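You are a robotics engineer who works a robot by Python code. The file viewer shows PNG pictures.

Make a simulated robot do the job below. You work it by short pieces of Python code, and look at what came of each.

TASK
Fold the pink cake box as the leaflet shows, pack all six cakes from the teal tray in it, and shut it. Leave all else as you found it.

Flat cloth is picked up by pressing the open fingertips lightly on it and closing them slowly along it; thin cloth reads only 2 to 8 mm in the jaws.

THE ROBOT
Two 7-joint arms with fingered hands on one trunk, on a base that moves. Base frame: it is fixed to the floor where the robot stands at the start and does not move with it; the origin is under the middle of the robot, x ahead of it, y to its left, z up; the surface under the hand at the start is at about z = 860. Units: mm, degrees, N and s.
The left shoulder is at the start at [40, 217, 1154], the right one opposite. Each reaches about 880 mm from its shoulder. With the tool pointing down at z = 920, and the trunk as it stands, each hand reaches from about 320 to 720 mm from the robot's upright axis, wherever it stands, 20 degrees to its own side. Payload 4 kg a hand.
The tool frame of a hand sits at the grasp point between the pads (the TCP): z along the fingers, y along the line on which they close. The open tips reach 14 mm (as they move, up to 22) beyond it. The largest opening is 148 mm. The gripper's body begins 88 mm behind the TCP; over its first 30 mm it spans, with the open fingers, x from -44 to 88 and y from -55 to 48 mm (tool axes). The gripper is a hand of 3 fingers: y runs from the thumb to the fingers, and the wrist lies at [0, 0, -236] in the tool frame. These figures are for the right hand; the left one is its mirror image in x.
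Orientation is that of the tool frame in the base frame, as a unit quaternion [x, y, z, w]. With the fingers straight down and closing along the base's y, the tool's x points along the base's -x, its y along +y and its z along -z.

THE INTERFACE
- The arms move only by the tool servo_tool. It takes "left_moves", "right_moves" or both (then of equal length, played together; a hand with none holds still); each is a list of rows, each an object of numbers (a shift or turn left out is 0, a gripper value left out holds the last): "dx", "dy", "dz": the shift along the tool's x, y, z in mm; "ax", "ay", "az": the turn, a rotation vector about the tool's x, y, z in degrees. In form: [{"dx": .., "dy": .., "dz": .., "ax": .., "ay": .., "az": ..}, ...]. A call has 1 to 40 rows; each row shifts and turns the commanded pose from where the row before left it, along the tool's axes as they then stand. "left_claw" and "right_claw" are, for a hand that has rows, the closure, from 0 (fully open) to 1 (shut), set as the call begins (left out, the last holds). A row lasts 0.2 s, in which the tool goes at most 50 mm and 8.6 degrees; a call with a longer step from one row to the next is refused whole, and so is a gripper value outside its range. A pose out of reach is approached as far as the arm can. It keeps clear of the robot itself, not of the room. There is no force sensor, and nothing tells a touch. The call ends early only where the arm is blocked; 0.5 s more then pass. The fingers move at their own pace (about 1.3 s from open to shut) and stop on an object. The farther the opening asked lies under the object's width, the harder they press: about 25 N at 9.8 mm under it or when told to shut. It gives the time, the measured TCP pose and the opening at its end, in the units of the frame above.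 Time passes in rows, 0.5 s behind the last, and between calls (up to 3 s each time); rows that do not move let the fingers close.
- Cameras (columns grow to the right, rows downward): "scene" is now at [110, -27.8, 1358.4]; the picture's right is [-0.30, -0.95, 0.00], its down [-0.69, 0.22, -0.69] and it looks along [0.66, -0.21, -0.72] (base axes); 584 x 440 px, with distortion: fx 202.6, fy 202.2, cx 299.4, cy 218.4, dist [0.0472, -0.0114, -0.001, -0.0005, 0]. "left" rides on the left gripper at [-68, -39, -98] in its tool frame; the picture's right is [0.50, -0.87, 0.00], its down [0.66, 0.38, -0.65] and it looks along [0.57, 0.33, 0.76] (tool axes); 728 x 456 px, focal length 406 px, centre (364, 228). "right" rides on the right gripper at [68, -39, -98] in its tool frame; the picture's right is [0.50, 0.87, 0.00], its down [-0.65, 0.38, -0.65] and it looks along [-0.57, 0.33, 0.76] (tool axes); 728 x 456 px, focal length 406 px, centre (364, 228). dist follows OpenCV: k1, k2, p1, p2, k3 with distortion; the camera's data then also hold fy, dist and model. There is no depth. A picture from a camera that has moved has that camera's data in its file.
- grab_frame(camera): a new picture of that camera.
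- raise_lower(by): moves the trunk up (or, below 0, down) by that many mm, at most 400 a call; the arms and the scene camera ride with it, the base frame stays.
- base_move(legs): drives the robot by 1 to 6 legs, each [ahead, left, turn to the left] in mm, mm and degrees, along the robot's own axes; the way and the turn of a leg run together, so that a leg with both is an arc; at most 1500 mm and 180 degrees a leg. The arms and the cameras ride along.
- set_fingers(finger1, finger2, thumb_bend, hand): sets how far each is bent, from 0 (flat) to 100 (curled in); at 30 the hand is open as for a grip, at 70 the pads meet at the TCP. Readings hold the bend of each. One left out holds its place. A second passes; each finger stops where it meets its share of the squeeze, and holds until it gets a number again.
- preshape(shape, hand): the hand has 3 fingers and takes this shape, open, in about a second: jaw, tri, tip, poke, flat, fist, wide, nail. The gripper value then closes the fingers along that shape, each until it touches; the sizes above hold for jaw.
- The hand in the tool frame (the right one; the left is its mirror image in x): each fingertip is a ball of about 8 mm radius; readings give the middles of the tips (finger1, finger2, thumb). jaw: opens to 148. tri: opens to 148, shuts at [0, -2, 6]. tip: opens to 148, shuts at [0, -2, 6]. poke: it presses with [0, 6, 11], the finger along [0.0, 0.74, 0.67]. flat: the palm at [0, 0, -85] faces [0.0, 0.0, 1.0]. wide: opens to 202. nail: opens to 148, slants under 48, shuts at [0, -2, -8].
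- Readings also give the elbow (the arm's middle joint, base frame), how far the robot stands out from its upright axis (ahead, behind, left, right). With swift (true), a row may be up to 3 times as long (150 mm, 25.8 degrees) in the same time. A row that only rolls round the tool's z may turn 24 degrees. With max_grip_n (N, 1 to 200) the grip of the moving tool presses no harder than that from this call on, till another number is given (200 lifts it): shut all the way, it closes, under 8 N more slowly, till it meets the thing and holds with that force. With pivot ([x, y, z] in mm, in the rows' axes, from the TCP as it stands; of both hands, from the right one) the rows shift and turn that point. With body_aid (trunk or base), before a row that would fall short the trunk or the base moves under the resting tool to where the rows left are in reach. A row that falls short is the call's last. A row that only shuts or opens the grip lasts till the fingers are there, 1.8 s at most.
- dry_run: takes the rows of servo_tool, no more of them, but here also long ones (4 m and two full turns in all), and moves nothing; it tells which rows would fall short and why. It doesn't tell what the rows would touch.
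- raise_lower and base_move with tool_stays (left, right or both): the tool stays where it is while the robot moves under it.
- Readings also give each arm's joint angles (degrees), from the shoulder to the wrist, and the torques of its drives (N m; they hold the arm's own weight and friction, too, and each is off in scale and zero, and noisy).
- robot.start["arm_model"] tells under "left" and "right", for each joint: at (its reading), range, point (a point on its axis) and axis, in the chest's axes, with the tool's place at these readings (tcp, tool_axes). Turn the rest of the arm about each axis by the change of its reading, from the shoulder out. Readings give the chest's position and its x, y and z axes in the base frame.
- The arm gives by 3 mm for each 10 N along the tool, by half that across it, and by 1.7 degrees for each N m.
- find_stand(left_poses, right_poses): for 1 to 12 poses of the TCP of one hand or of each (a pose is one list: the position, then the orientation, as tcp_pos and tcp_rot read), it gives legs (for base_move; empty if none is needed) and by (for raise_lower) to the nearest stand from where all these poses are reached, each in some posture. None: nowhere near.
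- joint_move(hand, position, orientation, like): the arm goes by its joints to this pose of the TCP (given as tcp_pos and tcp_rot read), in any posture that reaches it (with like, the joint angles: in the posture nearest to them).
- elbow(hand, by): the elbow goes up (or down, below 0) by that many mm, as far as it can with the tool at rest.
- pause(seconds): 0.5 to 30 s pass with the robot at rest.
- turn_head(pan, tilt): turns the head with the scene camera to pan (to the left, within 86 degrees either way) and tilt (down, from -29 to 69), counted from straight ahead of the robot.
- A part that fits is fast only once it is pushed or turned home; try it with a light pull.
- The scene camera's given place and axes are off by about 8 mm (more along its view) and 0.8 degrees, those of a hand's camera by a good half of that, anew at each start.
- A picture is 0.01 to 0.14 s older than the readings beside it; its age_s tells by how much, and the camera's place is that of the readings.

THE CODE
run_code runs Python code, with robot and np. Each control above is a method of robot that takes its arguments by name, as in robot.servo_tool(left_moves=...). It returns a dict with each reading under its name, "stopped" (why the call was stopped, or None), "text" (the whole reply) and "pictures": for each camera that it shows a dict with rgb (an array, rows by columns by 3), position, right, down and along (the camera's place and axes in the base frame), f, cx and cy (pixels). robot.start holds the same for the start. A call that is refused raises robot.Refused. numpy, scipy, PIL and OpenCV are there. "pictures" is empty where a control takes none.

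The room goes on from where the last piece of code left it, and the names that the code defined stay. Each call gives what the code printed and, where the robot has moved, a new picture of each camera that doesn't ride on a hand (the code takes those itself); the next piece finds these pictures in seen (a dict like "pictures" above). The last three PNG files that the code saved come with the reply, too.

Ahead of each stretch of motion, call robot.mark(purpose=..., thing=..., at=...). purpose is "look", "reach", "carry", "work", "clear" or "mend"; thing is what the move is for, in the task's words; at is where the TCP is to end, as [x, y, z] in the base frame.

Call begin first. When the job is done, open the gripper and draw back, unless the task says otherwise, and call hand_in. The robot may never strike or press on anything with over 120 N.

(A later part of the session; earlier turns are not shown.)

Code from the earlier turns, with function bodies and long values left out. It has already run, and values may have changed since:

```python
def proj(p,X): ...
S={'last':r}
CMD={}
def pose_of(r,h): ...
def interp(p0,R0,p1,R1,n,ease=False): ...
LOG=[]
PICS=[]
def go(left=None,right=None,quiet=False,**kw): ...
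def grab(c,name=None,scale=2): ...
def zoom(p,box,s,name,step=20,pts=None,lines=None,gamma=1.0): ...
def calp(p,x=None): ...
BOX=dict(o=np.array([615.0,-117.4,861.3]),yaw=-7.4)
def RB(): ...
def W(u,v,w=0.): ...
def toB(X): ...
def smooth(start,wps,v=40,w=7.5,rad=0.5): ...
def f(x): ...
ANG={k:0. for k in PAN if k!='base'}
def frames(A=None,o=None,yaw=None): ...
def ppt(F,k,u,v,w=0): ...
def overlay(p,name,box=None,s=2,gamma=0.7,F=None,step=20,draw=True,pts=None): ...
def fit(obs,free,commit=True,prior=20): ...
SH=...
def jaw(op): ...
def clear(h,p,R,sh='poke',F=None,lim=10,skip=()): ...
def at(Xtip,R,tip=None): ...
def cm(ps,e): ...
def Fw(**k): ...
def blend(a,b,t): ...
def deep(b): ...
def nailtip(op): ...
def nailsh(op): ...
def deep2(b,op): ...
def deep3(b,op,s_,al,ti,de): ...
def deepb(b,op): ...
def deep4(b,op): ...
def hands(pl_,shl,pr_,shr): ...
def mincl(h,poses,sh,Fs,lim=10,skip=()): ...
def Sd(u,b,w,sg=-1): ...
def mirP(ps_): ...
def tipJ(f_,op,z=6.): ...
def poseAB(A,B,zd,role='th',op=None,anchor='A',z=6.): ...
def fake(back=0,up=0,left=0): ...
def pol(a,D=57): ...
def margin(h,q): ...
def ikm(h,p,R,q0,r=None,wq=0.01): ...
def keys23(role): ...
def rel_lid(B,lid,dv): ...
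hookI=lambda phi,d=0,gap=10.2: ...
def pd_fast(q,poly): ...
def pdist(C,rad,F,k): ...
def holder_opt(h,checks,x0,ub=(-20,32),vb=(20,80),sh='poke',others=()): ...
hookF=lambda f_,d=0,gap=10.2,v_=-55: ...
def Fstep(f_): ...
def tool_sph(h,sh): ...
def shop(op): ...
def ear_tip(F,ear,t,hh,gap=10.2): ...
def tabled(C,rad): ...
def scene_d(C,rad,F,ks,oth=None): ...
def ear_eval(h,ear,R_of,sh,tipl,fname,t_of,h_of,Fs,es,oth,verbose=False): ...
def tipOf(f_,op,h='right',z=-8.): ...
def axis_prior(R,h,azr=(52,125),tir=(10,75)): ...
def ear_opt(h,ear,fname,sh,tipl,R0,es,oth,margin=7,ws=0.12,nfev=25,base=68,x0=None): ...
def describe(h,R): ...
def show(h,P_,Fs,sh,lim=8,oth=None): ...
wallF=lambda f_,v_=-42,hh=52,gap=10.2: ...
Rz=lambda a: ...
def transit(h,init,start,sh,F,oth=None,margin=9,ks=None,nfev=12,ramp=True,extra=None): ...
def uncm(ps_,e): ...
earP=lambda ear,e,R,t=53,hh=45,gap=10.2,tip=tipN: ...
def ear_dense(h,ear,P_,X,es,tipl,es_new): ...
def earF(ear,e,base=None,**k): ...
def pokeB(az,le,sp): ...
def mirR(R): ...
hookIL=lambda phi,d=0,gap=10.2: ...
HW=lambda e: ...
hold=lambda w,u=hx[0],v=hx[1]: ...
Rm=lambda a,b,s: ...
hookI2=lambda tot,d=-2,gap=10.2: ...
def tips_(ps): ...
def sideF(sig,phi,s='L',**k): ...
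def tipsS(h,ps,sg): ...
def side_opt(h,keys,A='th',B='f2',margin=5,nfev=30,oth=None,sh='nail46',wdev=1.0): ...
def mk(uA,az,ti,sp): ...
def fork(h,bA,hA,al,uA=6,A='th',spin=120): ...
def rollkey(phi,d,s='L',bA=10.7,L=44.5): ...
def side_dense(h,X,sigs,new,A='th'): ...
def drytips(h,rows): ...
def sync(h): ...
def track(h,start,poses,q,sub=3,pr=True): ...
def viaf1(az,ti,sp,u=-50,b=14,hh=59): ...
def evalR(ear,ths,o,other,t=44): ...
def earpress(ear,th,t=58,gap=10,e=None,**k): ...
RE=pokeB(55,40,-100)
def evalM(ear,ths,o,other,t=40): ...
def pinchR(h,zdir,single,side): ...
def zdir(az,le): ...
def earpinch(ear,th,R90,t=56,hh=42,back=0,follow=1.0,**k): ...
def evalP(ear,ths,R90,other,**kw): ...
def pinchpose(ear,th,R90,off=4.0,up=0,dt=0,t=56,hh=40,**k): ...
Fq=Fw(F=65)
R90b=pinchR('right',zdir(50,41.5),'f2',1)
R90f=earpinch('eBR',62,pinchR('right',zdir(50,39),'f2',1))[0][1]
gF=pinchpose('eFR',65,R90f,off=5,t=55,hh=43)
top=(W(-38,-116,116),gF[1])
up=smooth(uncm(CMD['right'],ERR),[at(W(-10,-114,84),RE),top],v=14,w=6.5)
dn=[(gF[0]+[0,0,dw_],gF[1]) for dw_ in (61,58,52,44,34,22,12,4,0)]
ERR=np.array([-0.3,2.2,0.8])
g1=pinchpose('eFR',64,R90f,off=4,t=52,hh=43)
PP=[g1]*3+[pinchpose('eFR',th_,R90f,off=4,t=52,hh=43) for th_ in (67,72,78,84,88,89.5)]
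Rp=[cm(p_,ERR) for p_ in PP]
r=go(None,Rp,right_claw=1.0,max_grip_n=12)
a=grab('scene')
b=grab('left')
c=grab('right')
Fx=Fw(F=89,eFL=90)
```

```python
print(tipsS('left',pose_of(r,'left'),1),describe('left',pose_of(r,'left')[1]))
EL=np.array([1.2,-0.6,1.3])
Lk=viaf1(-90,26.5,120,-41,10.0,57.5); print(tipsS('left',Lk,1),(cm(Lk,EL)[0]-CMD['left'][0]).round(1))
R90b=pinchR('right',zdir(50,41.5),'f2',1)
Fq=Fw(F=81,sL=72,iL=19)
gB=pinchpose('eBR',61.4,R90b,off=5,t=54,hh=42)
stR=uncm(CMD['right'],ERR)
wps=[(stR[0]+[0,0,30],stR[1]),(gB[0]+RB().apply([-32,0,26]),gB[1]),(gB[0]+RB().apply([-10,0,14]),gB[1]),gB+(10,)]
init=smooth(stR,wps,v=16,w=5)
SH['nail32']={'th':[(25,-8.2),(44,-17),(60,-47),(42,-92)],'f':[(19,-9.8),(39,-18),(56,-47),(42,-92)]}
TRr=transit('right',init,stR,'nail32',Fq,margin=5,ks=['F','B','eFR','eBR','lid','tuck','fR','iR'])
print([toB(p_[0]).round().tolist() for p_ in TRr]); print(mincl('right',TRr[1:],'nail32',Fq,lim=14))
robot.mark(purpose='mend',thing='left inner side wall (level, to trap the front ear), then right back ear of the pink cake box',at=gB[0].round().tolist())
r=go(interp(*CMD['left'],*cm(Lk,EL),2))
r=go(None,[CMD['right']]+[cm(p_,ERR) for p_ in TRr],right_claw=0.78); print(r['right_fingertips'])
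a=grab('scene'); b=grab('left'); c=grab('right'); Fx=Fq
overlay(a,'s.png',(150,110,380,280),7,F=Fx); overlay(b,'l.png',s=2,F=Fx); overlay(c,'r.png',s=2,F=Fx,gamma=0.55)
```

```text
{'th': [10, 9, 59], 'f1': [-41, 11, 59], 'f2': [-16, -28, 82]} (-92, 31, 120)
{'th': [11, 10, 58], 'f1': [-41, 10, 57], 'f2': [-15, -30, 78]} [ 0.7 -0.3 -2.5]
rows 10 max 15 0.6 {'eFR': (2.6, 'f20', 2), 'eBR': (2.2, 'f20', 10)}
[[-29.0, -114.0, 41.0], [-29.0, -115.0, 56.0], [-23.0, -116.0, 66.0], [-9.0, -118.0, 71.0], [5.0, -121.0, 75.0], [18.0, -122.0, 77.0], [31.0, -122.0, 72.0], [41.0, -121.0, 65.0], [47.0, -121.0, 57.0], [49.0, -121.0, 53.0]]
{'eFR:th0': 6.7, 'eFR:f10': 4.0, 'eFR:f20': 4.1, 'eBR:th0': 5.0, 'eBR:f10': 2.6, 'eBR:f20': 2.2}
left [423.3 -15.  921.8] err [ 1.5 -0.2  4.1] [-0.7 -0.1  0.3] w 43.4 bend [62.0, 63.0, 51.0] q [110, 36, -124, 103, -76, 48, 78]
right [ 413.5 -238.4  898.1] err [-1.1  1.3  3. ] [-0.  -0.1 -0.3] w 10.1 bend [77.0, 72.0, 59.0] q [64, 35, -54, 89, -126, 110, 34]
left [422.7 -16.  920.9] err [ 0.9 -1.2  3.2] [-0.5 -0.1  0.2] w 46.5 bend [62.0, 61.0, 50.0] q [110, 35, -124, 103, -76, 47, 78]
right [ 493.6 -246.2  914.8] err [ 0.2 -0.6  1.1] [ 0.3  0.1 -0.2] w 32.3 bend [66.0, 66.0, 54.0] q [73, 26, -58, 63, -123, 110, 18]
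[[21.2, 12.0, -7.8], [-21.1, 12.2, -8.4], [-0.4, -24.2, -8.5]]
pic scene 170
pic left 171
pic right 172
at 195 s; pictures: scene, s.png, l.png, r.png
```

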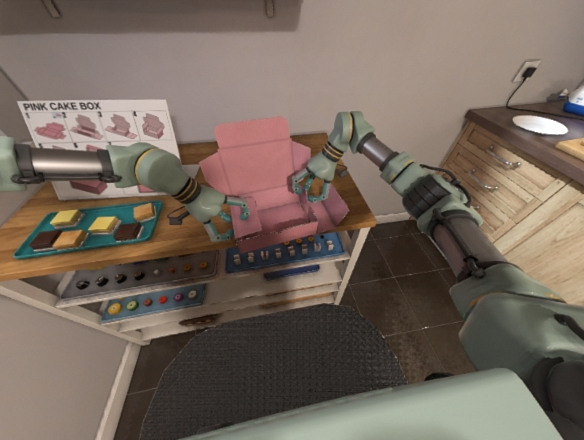

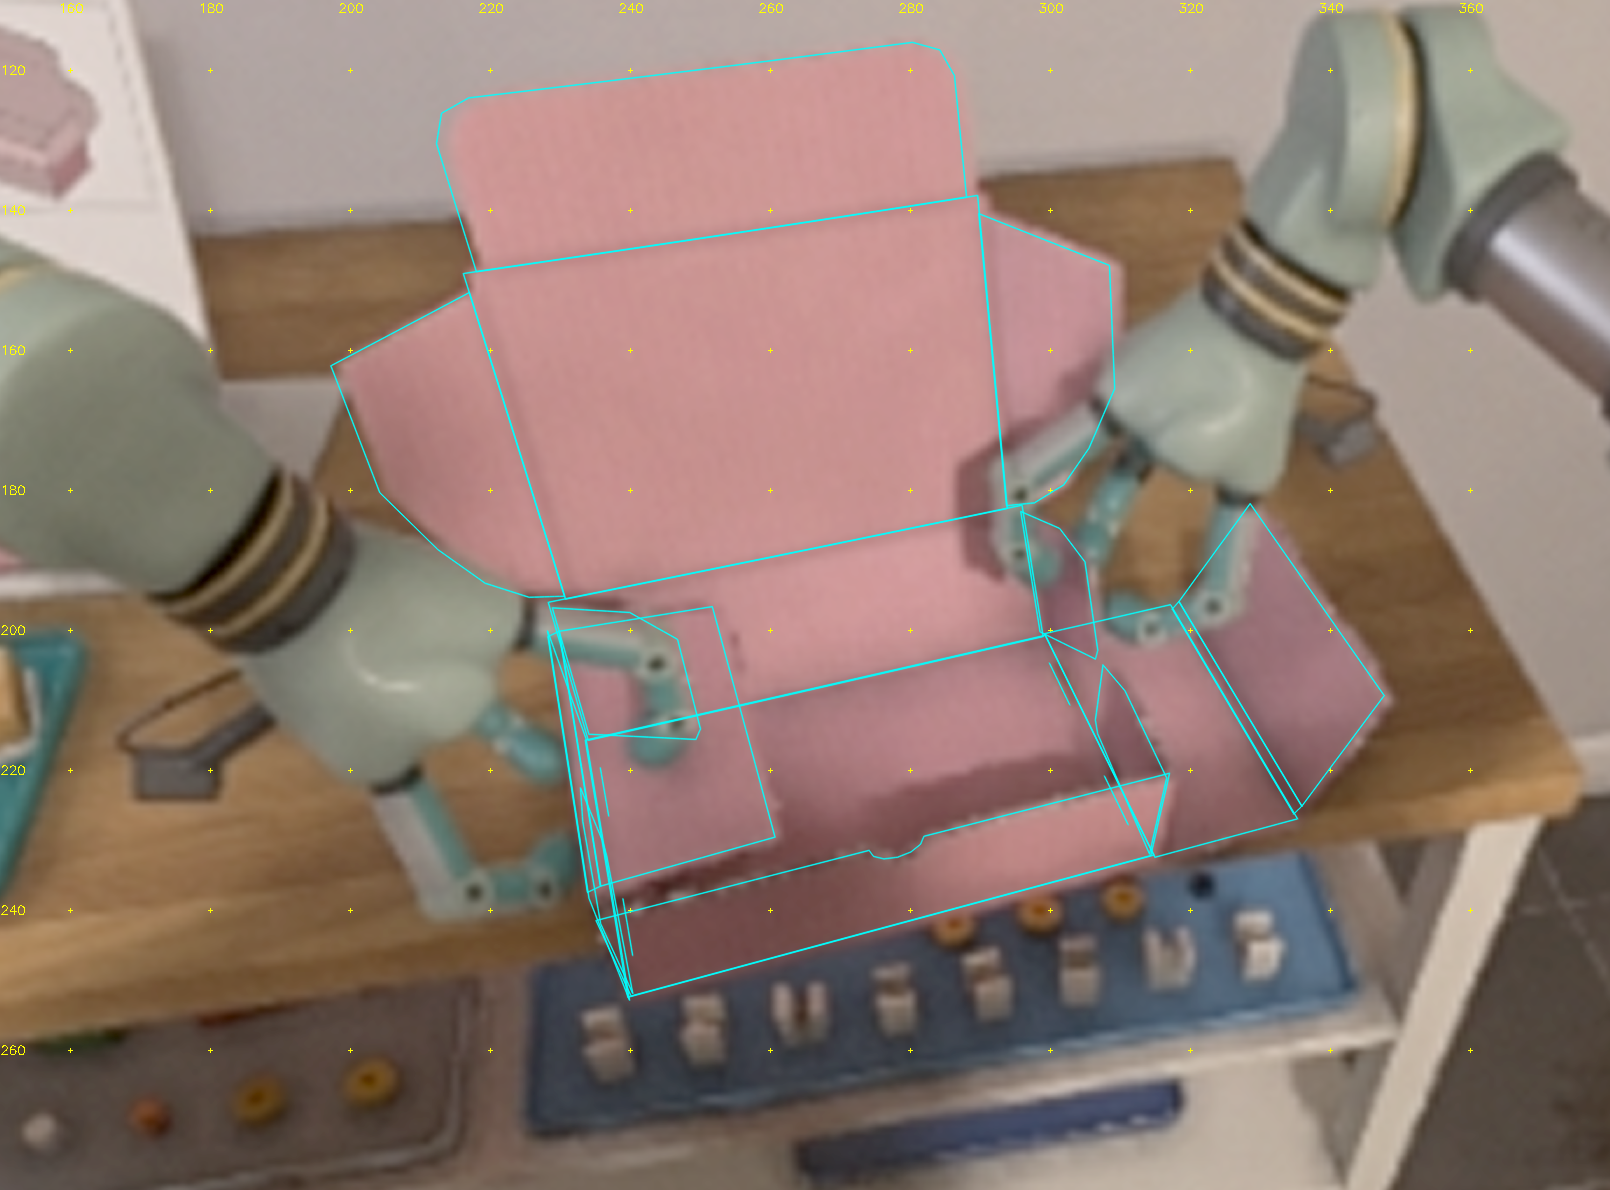

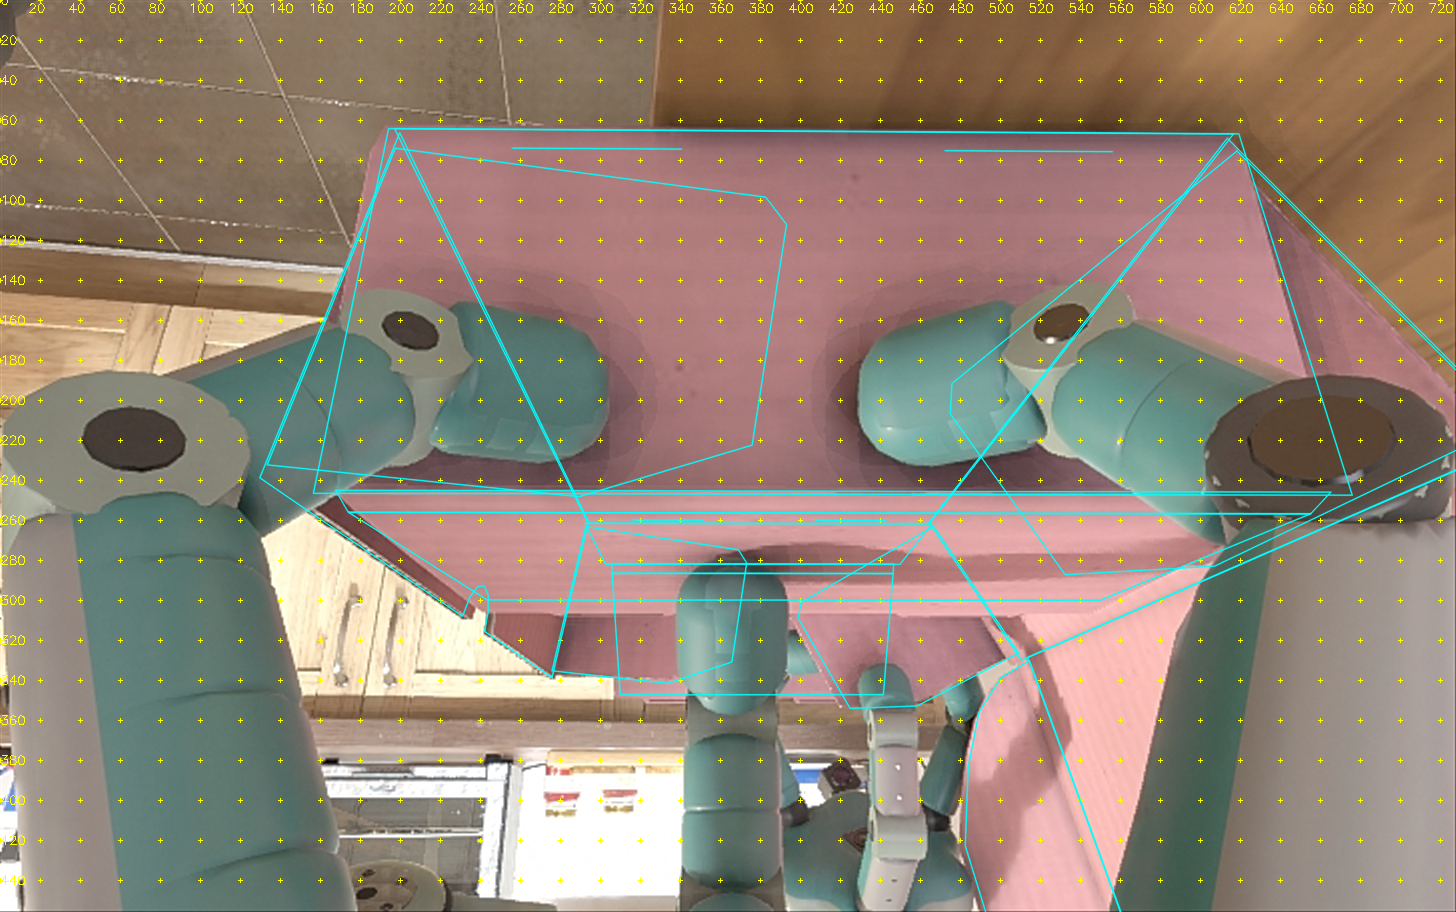

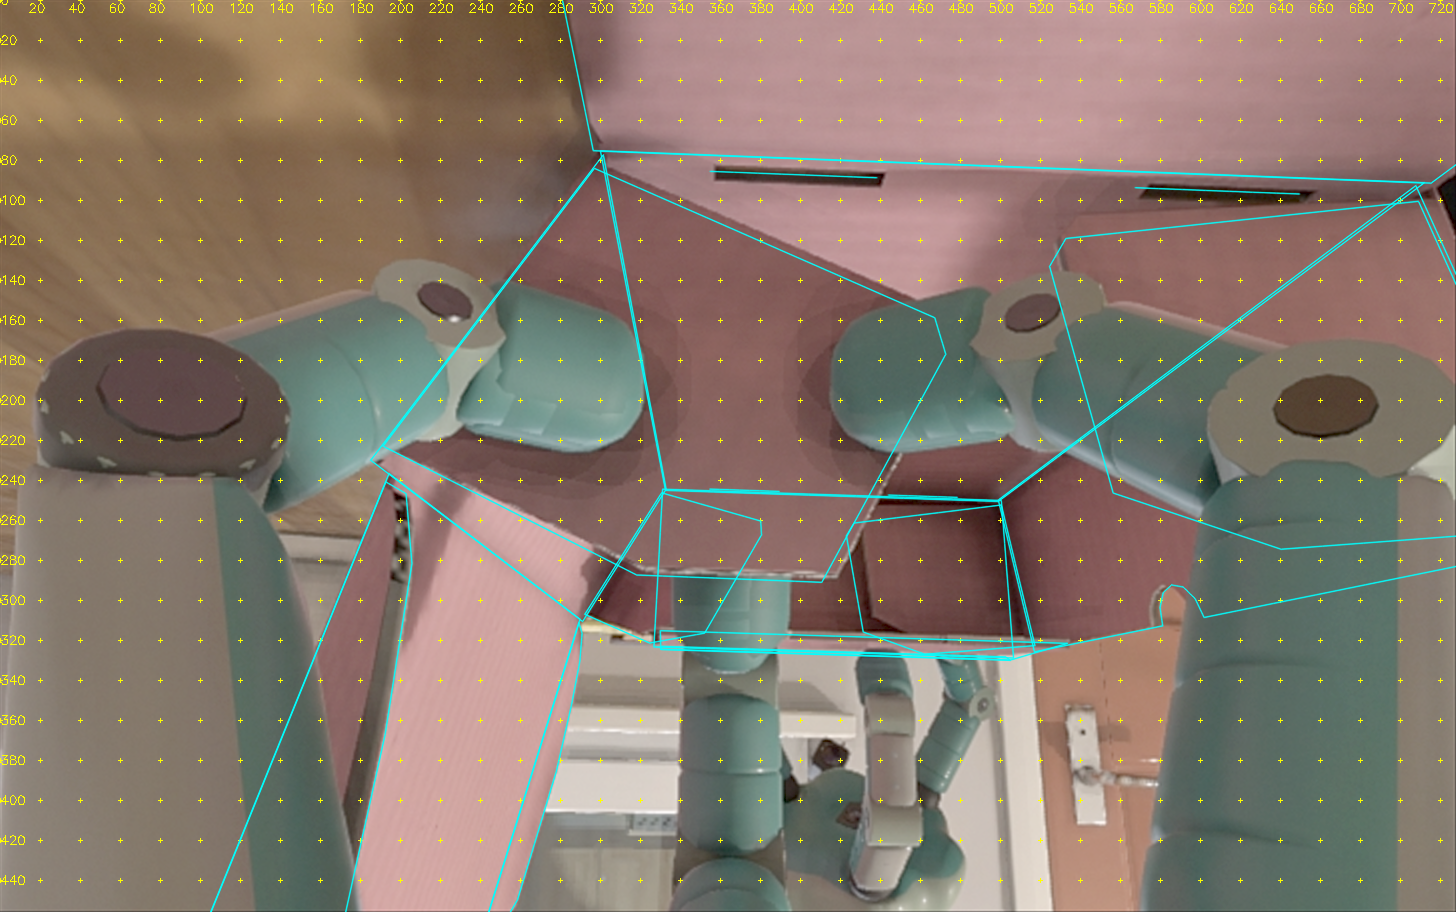

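```python
ANG.update(F=81,sL=70,iL=18)
fit({172:{'sRBb':(357,87),'sRBf':(442,90),'sRFb':(570,96),'sRFf':(656,98),('eBR',139,-162):(322,285),('eBR',126.5,-186.5):(419,288),'FWl':(518,325),'lidL':(290,311)},
     171:{('oL',-77.3,116,-1.7):(191,65),('oL',77.3,116,-1.7):(621,64),'FWr':(276,339),'lidR':(513,328)},
     170:{'lidFL':(217.8,149),'lidFR':(290.3,138.5),'RIf':(348.8,210.5),'FWr':(317,221)}},['x','y','yaw','F','eBR','B','lid'])
Lnow=pose_of(r,'left')
for B_ in (80,84,88,91): print(B_,clear('left',*Lnow,'nail46',F=Fw(B=B_),lim=25,skip=('oL','sL','iL','eFL','eBL')))
```

```text
res [0.6, -0.8, -0.0, -0.7, 0.4, -0.9, -1.2, -0.4, 0.3, 0.1, -0.6, -0.2, -0.4, 0.3, 0.1, -0.3, 0.0, -2.0, -0.3, 0.1, -0.6, -0.2, -0.5, 0.6, -0.7, 0.5, -0.6, 0.0, -0.9, -0.8, 0.1, -0.3]
[ 440.2 -123.9  861.8] 1.1 {'F': np.float64(81.3), 'eFL': 90, 'eFR': np.float64(90.3), 'B': np.float64(61.7), 'eBL': 135, 'eBR': np.float64(80.7), 'lid': np.float64(16.1), 'fR': np.float64(38.1), 'oL': 90, 'sL': 70, 'iL': 18, 'sR': np.float64(51.2), 'iR': 10}
80 {}
84 {}
88 {}
91 {'fL:th1': 20.4, 'fL:th2': 20.3, 'fL:palm': 18.1, 'fL:wrist': 20.8}
at 195 s; pictures: none, as the robot has not moved
```

```python
ERR=np.array([0,0,1.8])
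g1=pinchpose('eBR',61.7,R90b,off=4,t=53,hh=42); print((cm(g1,ERR)[0]-CMD['right'][0]).round(1))
PP=[g1]*3+[pinchpose('eBR',th_,R90b,off=4,t=53,hh=42,eBR=e_) for th_,e_ in ((65,81),(70,82),(76,83),(82,84),(86,85),(89,85),(90,85))]
print(mincl('right',PP[3:],nailsh(6),[Fw(B=t_) for t_ in (65,70,76,82,86,89,90)],lim=14))
Rp=[cm(p_,ERR) for p_ in PP]
robot.mark(purpose='mend',thing='back wall of the pink cake box (upright, so the left back ear goes under the inner wall)',at=Rp[-1][0].round().tolist())
r=go(None,Rp,right_claw=1.0,max_grip_n=12); print(r['right_fingertips'])
a=grab('scene'); b=grab('left'); c=grab('right'); Fx=Fw(B=88,eBL=90,eBR=85)
overlay(a,'s.png',(150,110,380,280),7,F=Fx); overlay(b,'l.png',s=2,F=Fx); overlay(c,'r.png',s=2,F=Fx,gamma=0.55)
```

```text
[-0.7  0.3 -1.3]
{'eBR:th0': -3.7, 'eBR:f10': -6.1, 'eBR:f11': 5.1, 'eBR:f20': -2.8, 'eBR:f21': 10.5, 'eBR:th1': 10.7, 'fR:th1': 13.0, 'iR:cam': 13.8}
left [422.8 -16.2 921.4] err [ 1.  -1.4  3.7] [-0.2 -0.1  0.2] w 46.9 bend [62.0, 62.0, 50.0] q [110, 35, -124, 103, -76, 48, 78]
right [ 469.8 -242.5  893.7] err [-0.3 -0.7 -0.1] [-0.2  0.3 -0.4] w 3.3 bend [76.0, 71.0, 63.0] q [52, 37, -44, 99, -134, 86, 32]
[[4.8, 2.0, -8.8], [-15.0, 7.0, -6.9], [-0.2, -7.6, -8.6]]
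pic scene 173
pic left 174
pic right 175
at 197 s; pictures: scene, s.png, l.png, r.png
```

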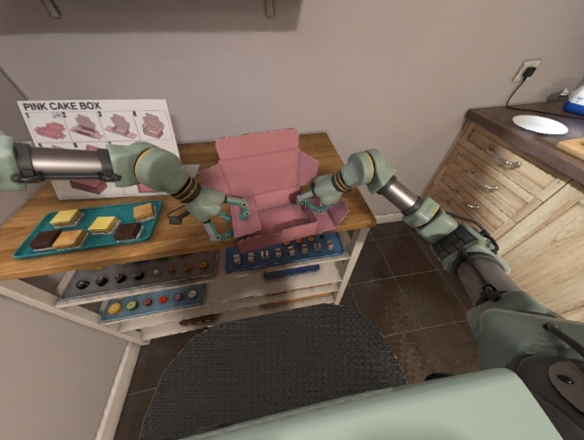

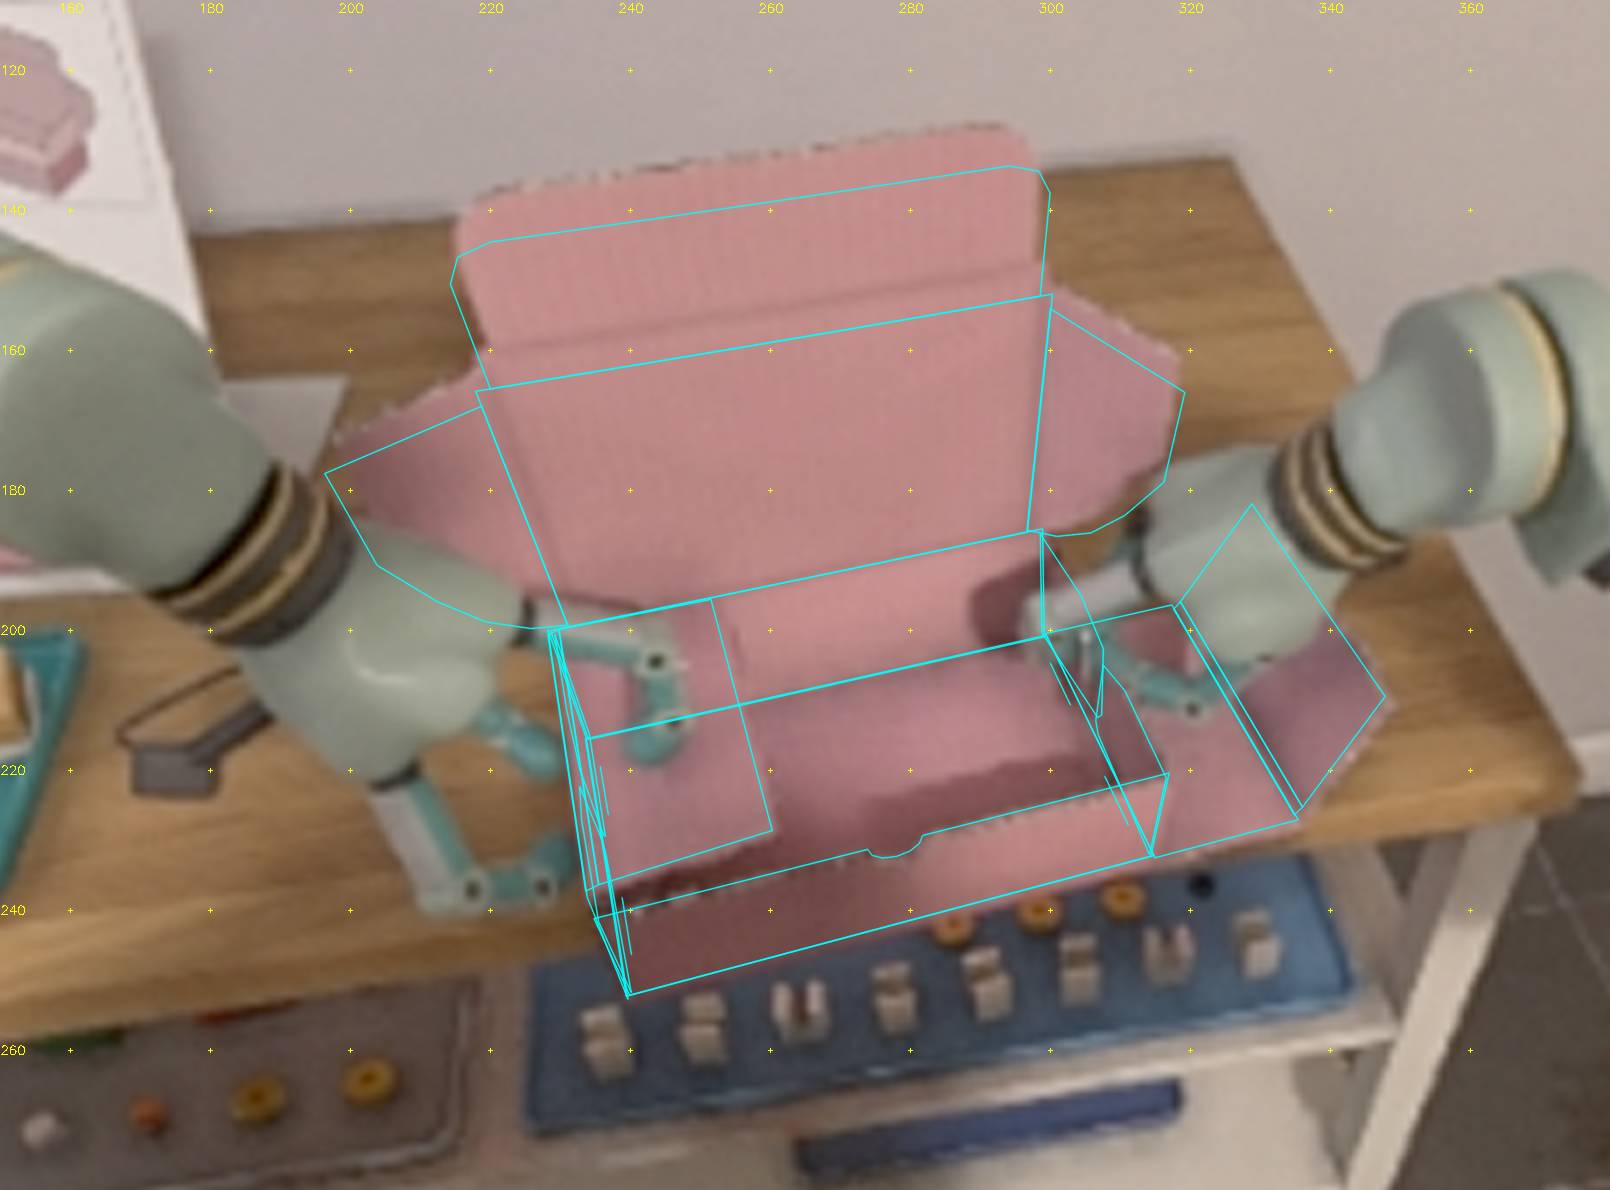

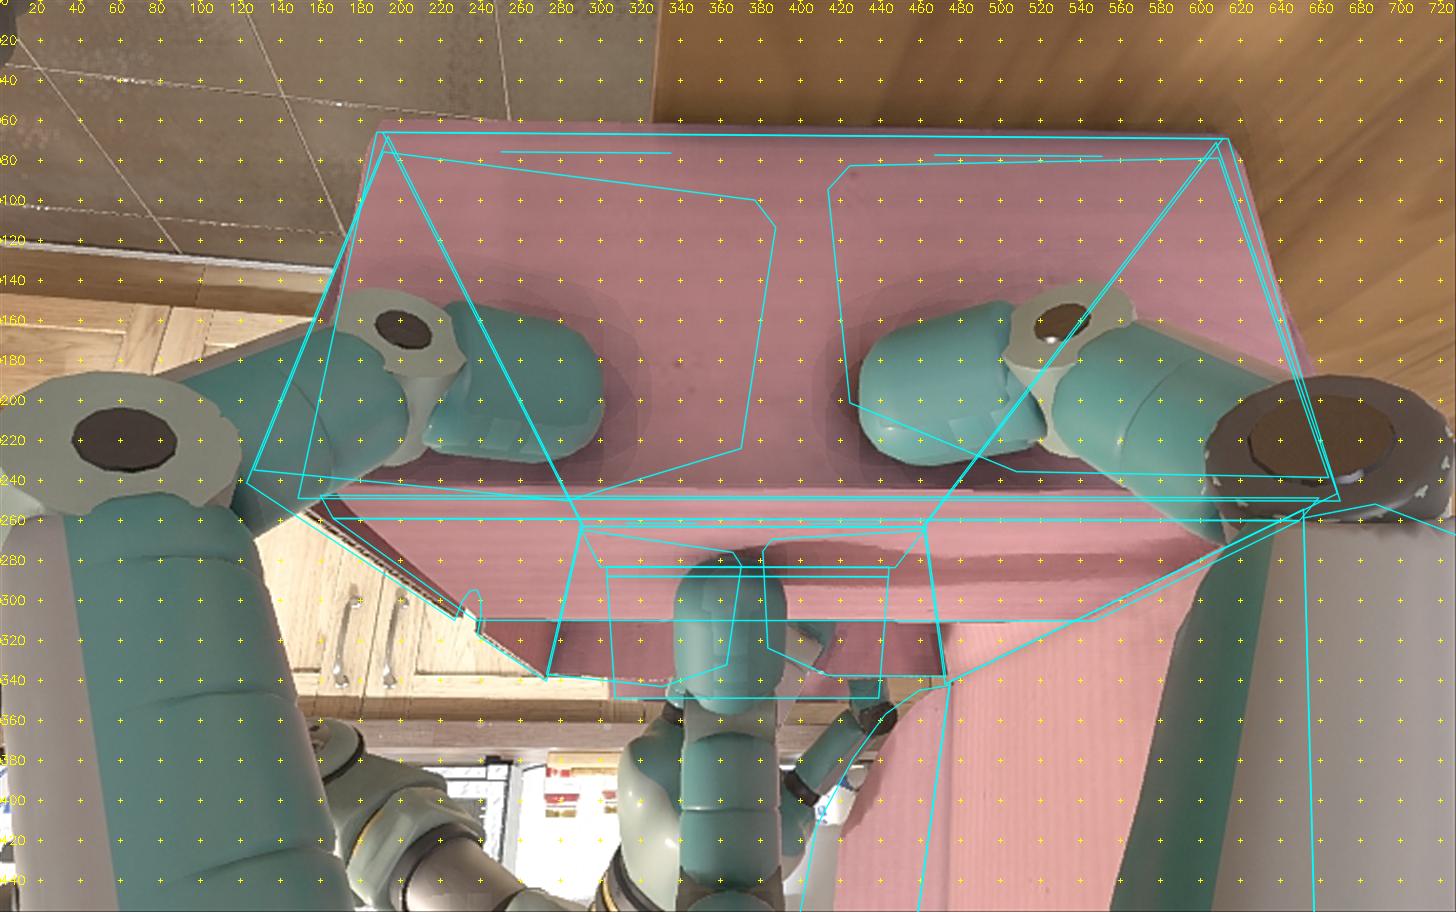

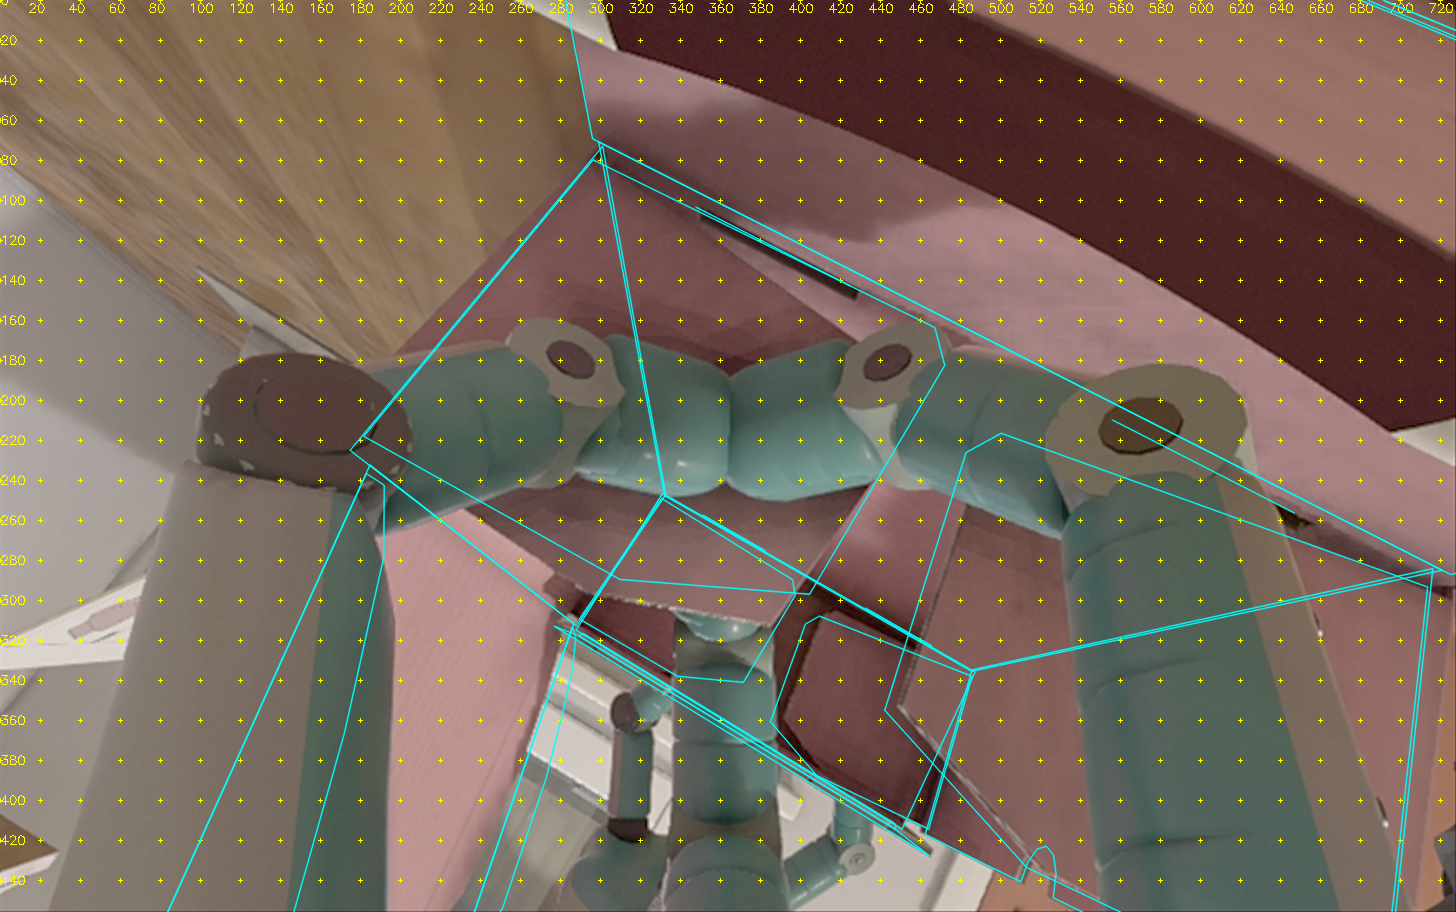

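```python
ANG.update(B=84.5,eBL=90,eBR=92,lid=15)
EL=np.array([1.0,-1.0,2.5])
RL1=[viaf1(*k) for k in [(-90,24,120,-41,10.0,56.5),(-90,21,120,-41,10.0,54.5),(-90,18.5,120,-41,10.0,51.5),(-90,16,120,-41,10.0,48),(-90,14,120,-41,10.0,44),(-90,13,120,-41,10.0,41)]]
print(clear('left',*RL1[-1],'nail46',F=Fw(),lim=25,skip=('oL','sL','iL','eFL','eBL')))
Lp=[cm(p_,EL) for p_ in RL1]
robot.mark(purpose='work',thing='left inner side wall of the pink cake box',at=Lp[-1][0].round().tolist())
r=go(Lp); print([l for l in r['text'].split('\n') if 'reach' in l or 'short' in l], r['left_fingertips'], tipsS('left',pose_of(r,'left'),1))
a=grab('scene'); b=grab('left'); c=grab('right'); Fx=Fw(sL=90,iL=50)
overlay(a,'s.png',(150,110,380,280),7,F=Fx); overlay(b,'l.png',s=2,F=Fx); overlay(c,'r.png',(240,230,560,456),5,F=Fx,gamma=0.5,draw=False)
```

```text
{'F:f10': 24.7, 'F:f11': 24.7}
left [424.5 -17.5 917.4] err [ 2.9 -3.6 21.5] [-1.9 -0.9  0.1] w 44.7 bend [61.0, 65.0, 51.0] q [113, 27, -127, 100, -82, 56, 82]
right [ 469.5 -241.6  894.6] err [-0.6  0.2  0.8] [-0.3  0.3 -0.6] w 3.3 bend [76.0, 71.0, 63.0] q [52, 36, -44, 98, -134, 86, 32]
[] [[-26.2, 14.5, -7.9], [25.1, 14.3, -12.4], [0.5, -30.1, -8.0]] {'th': [12, 7, 60], 'f1': [-39, 7, 59], 'f2': [-13, -36, 71]}
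pic scene 176
pic left 177
pic right 178
at 200 s; pictures: scene, s.png, l.png, r.png
```

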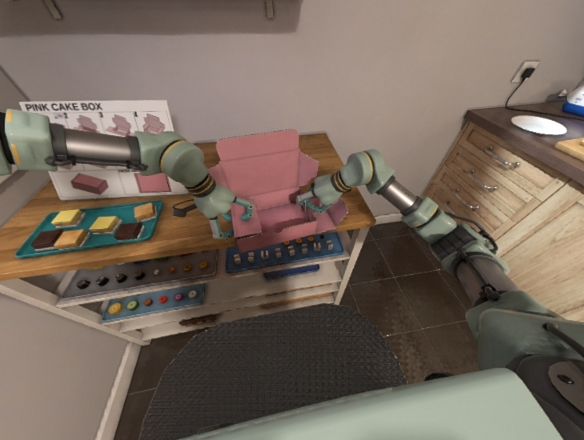

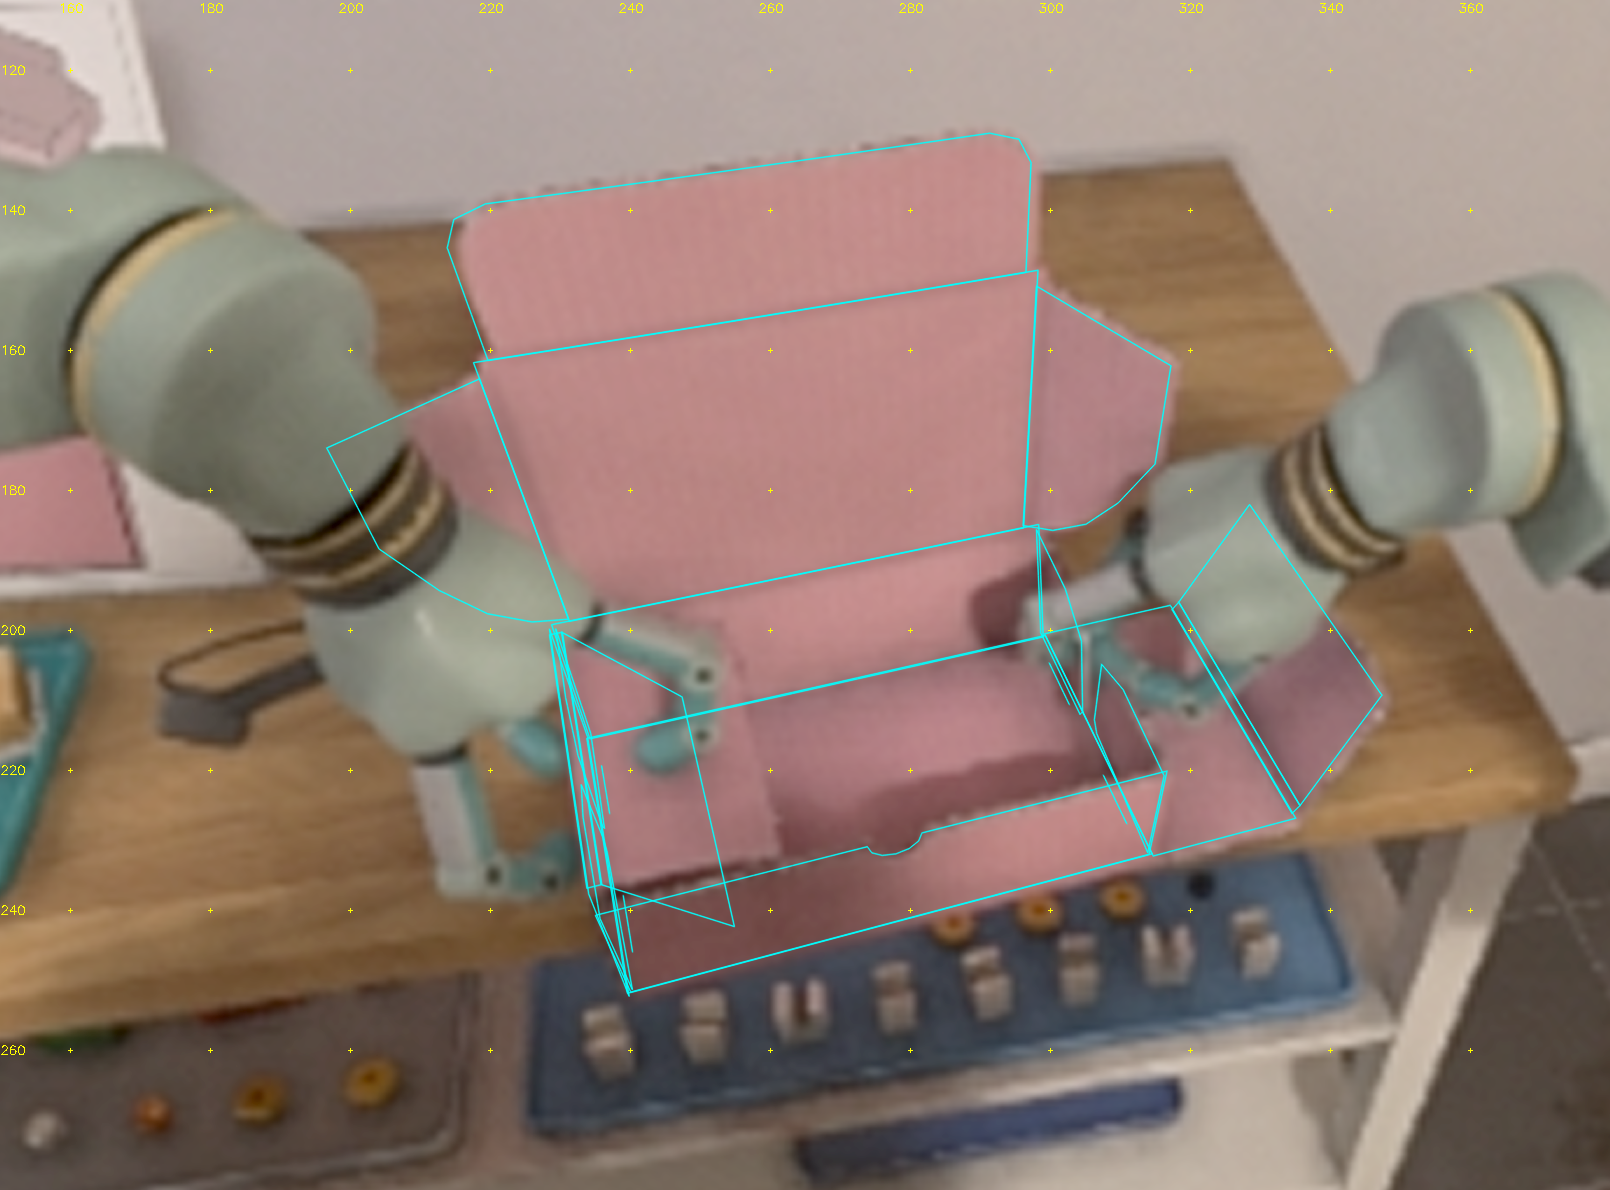

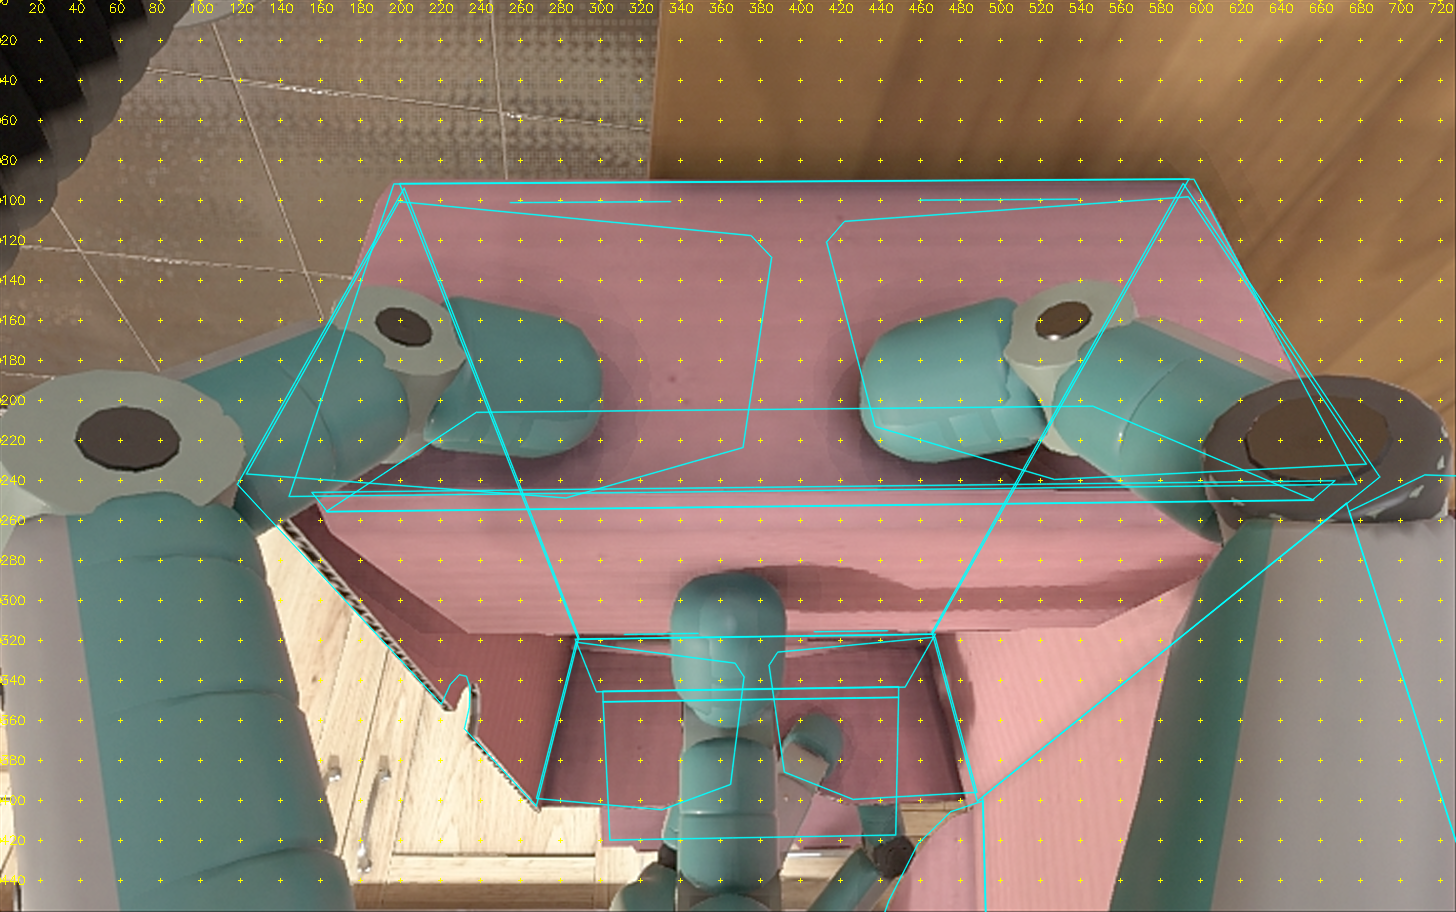

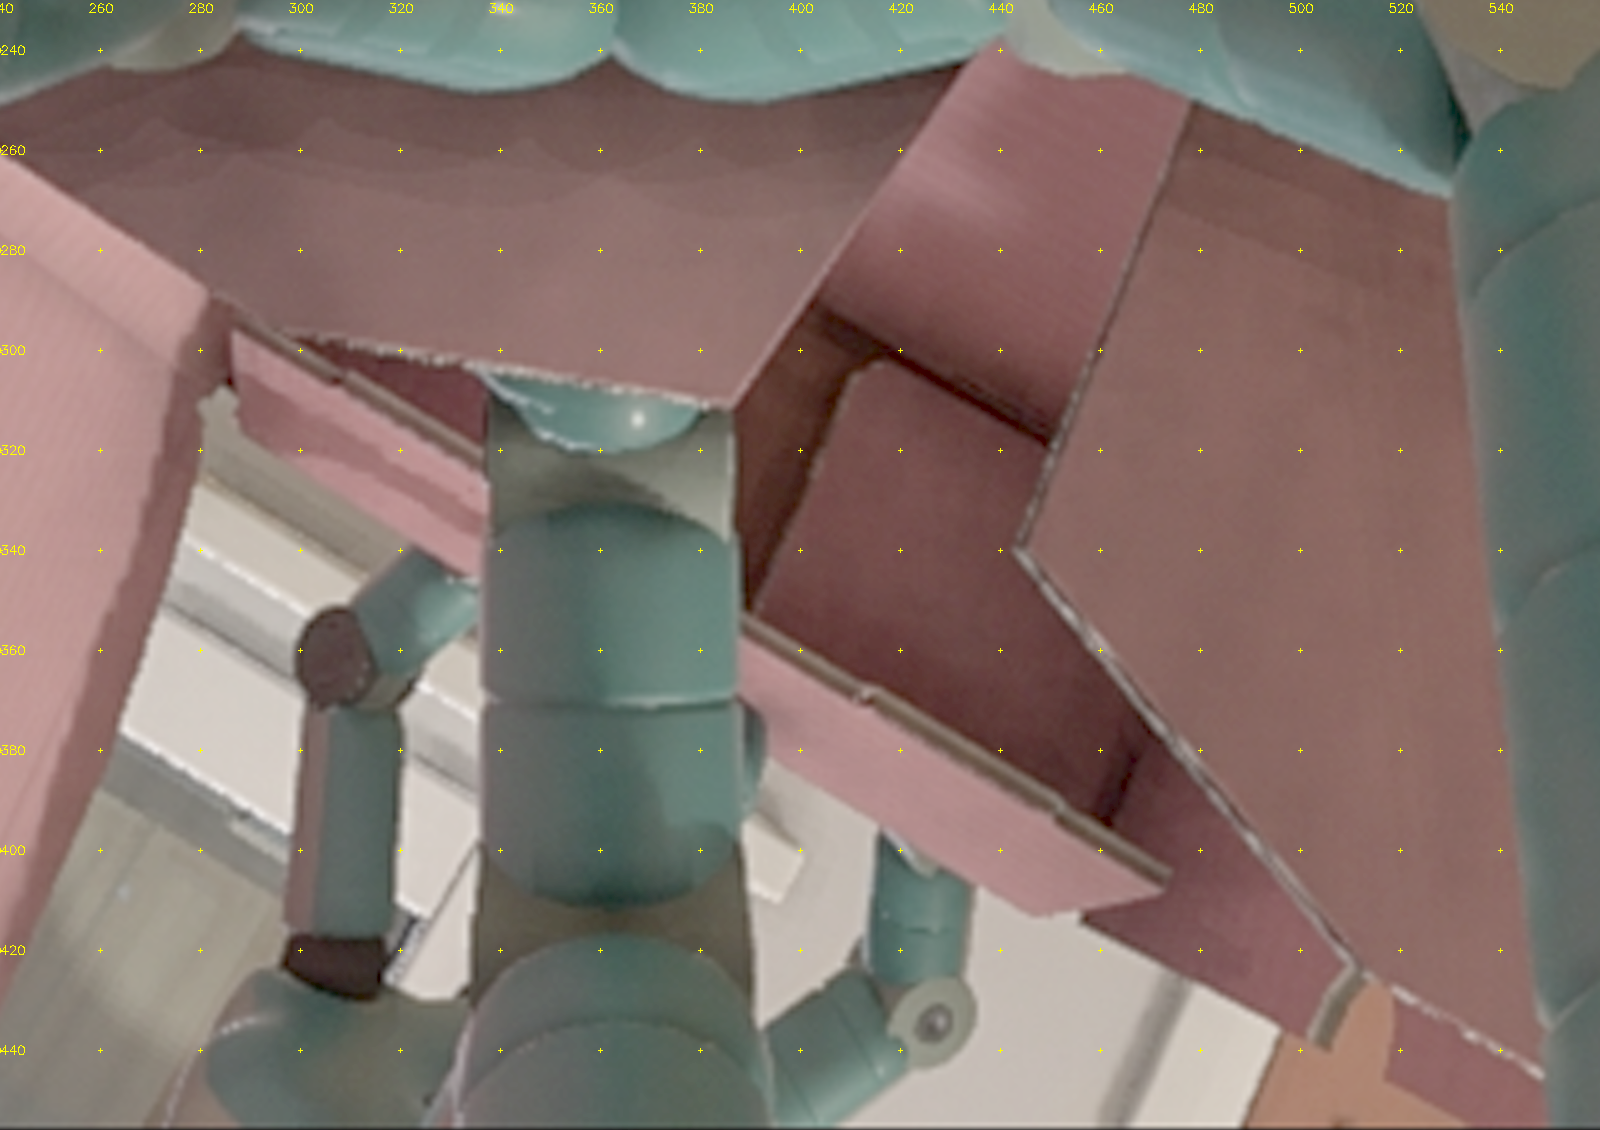

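```python
print(r['left_joint torques'],LOG[-2]['left_joint torques'])
ANG0=dict(ANG); BOX0=dict(BOX)
ANG.update(sL=78,iL=24)
A_,o_,y_=fit({177:{('oL',-77.3,116,-1.7):(196,90),('oL',77.3,116,-1.7):(598,88),('iL',-70.5,258,-1.7):(231,316),('iL',70.5,258,-1.7):(549,313),('sL',-74,191.5,-1.7):(158,249),'FWr':(270,405),'nL':(226,355),'lidR':(487,402)},
  178:{('iL',-70.5,258,-1.7):(473,408),('iL',70.5,258,-1.7):(286,296),('eFL',-84,186.4):(411,305),('eFL',-78.7,182):(417,302),'FWl':(457,414),('eFR',-126.5,-186.5):(443,340)},
  176:{('iL',-70.5,258,-1.7):(261.5,232),'lidFL':(219,160.5),'lidFR':(298.8,148.5)}},['x','y','yaw','oL','sL','eFL','F','B','eFR'],commit=True)
zoom(PICS[177],(100,60,330,370),5,'l.png',gamma=0.6,lines=[proj(calp(PICS[177]),np.array([ppt(frames(),'oL',-77.3,v_,-1.7) for v_ in (116,186)]))[0]])
```

```text
[-0.69, -3.93, -5.94, 1.43, -1.13, 1.07, -0.15] [10.5, -1.84, 3.76, -0.31, -0.17, 0.32, 0.02]
res [-0.1, -0.7, -0.7, 1.1, 0.8, -0.7, 0.5, -0.5, -0.0, 4.9, -0.1, -0.6, 0.3, -0.8, 0.3, -0.9, -0.2, 0.9, 0.5, 1.2, -0.2, -0.2, 0.2, -0.4, -0.1, 0.3, 0.1, 0.2, -1.2, -0.6, 0.1, 0.4, -0.5, 0.1]
[ 438.7 -125.2  861.8] 0.3 {'F': np.float64(85.1), 'eFL': np.float64(106.3), 'eFR': np.float64(94.1), 'B': np.float64(83.5), 'eBL': 90, 'eBR': 92, 'lid': 15, 'fR': np.float64(38.1), 'oL': np.float64(88.6), 'sL': np.float64(76.7), 'iL': 24, 'sR': np.float64(51.2), 'iR': 10}
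at 200 s; pictures: l.png
```

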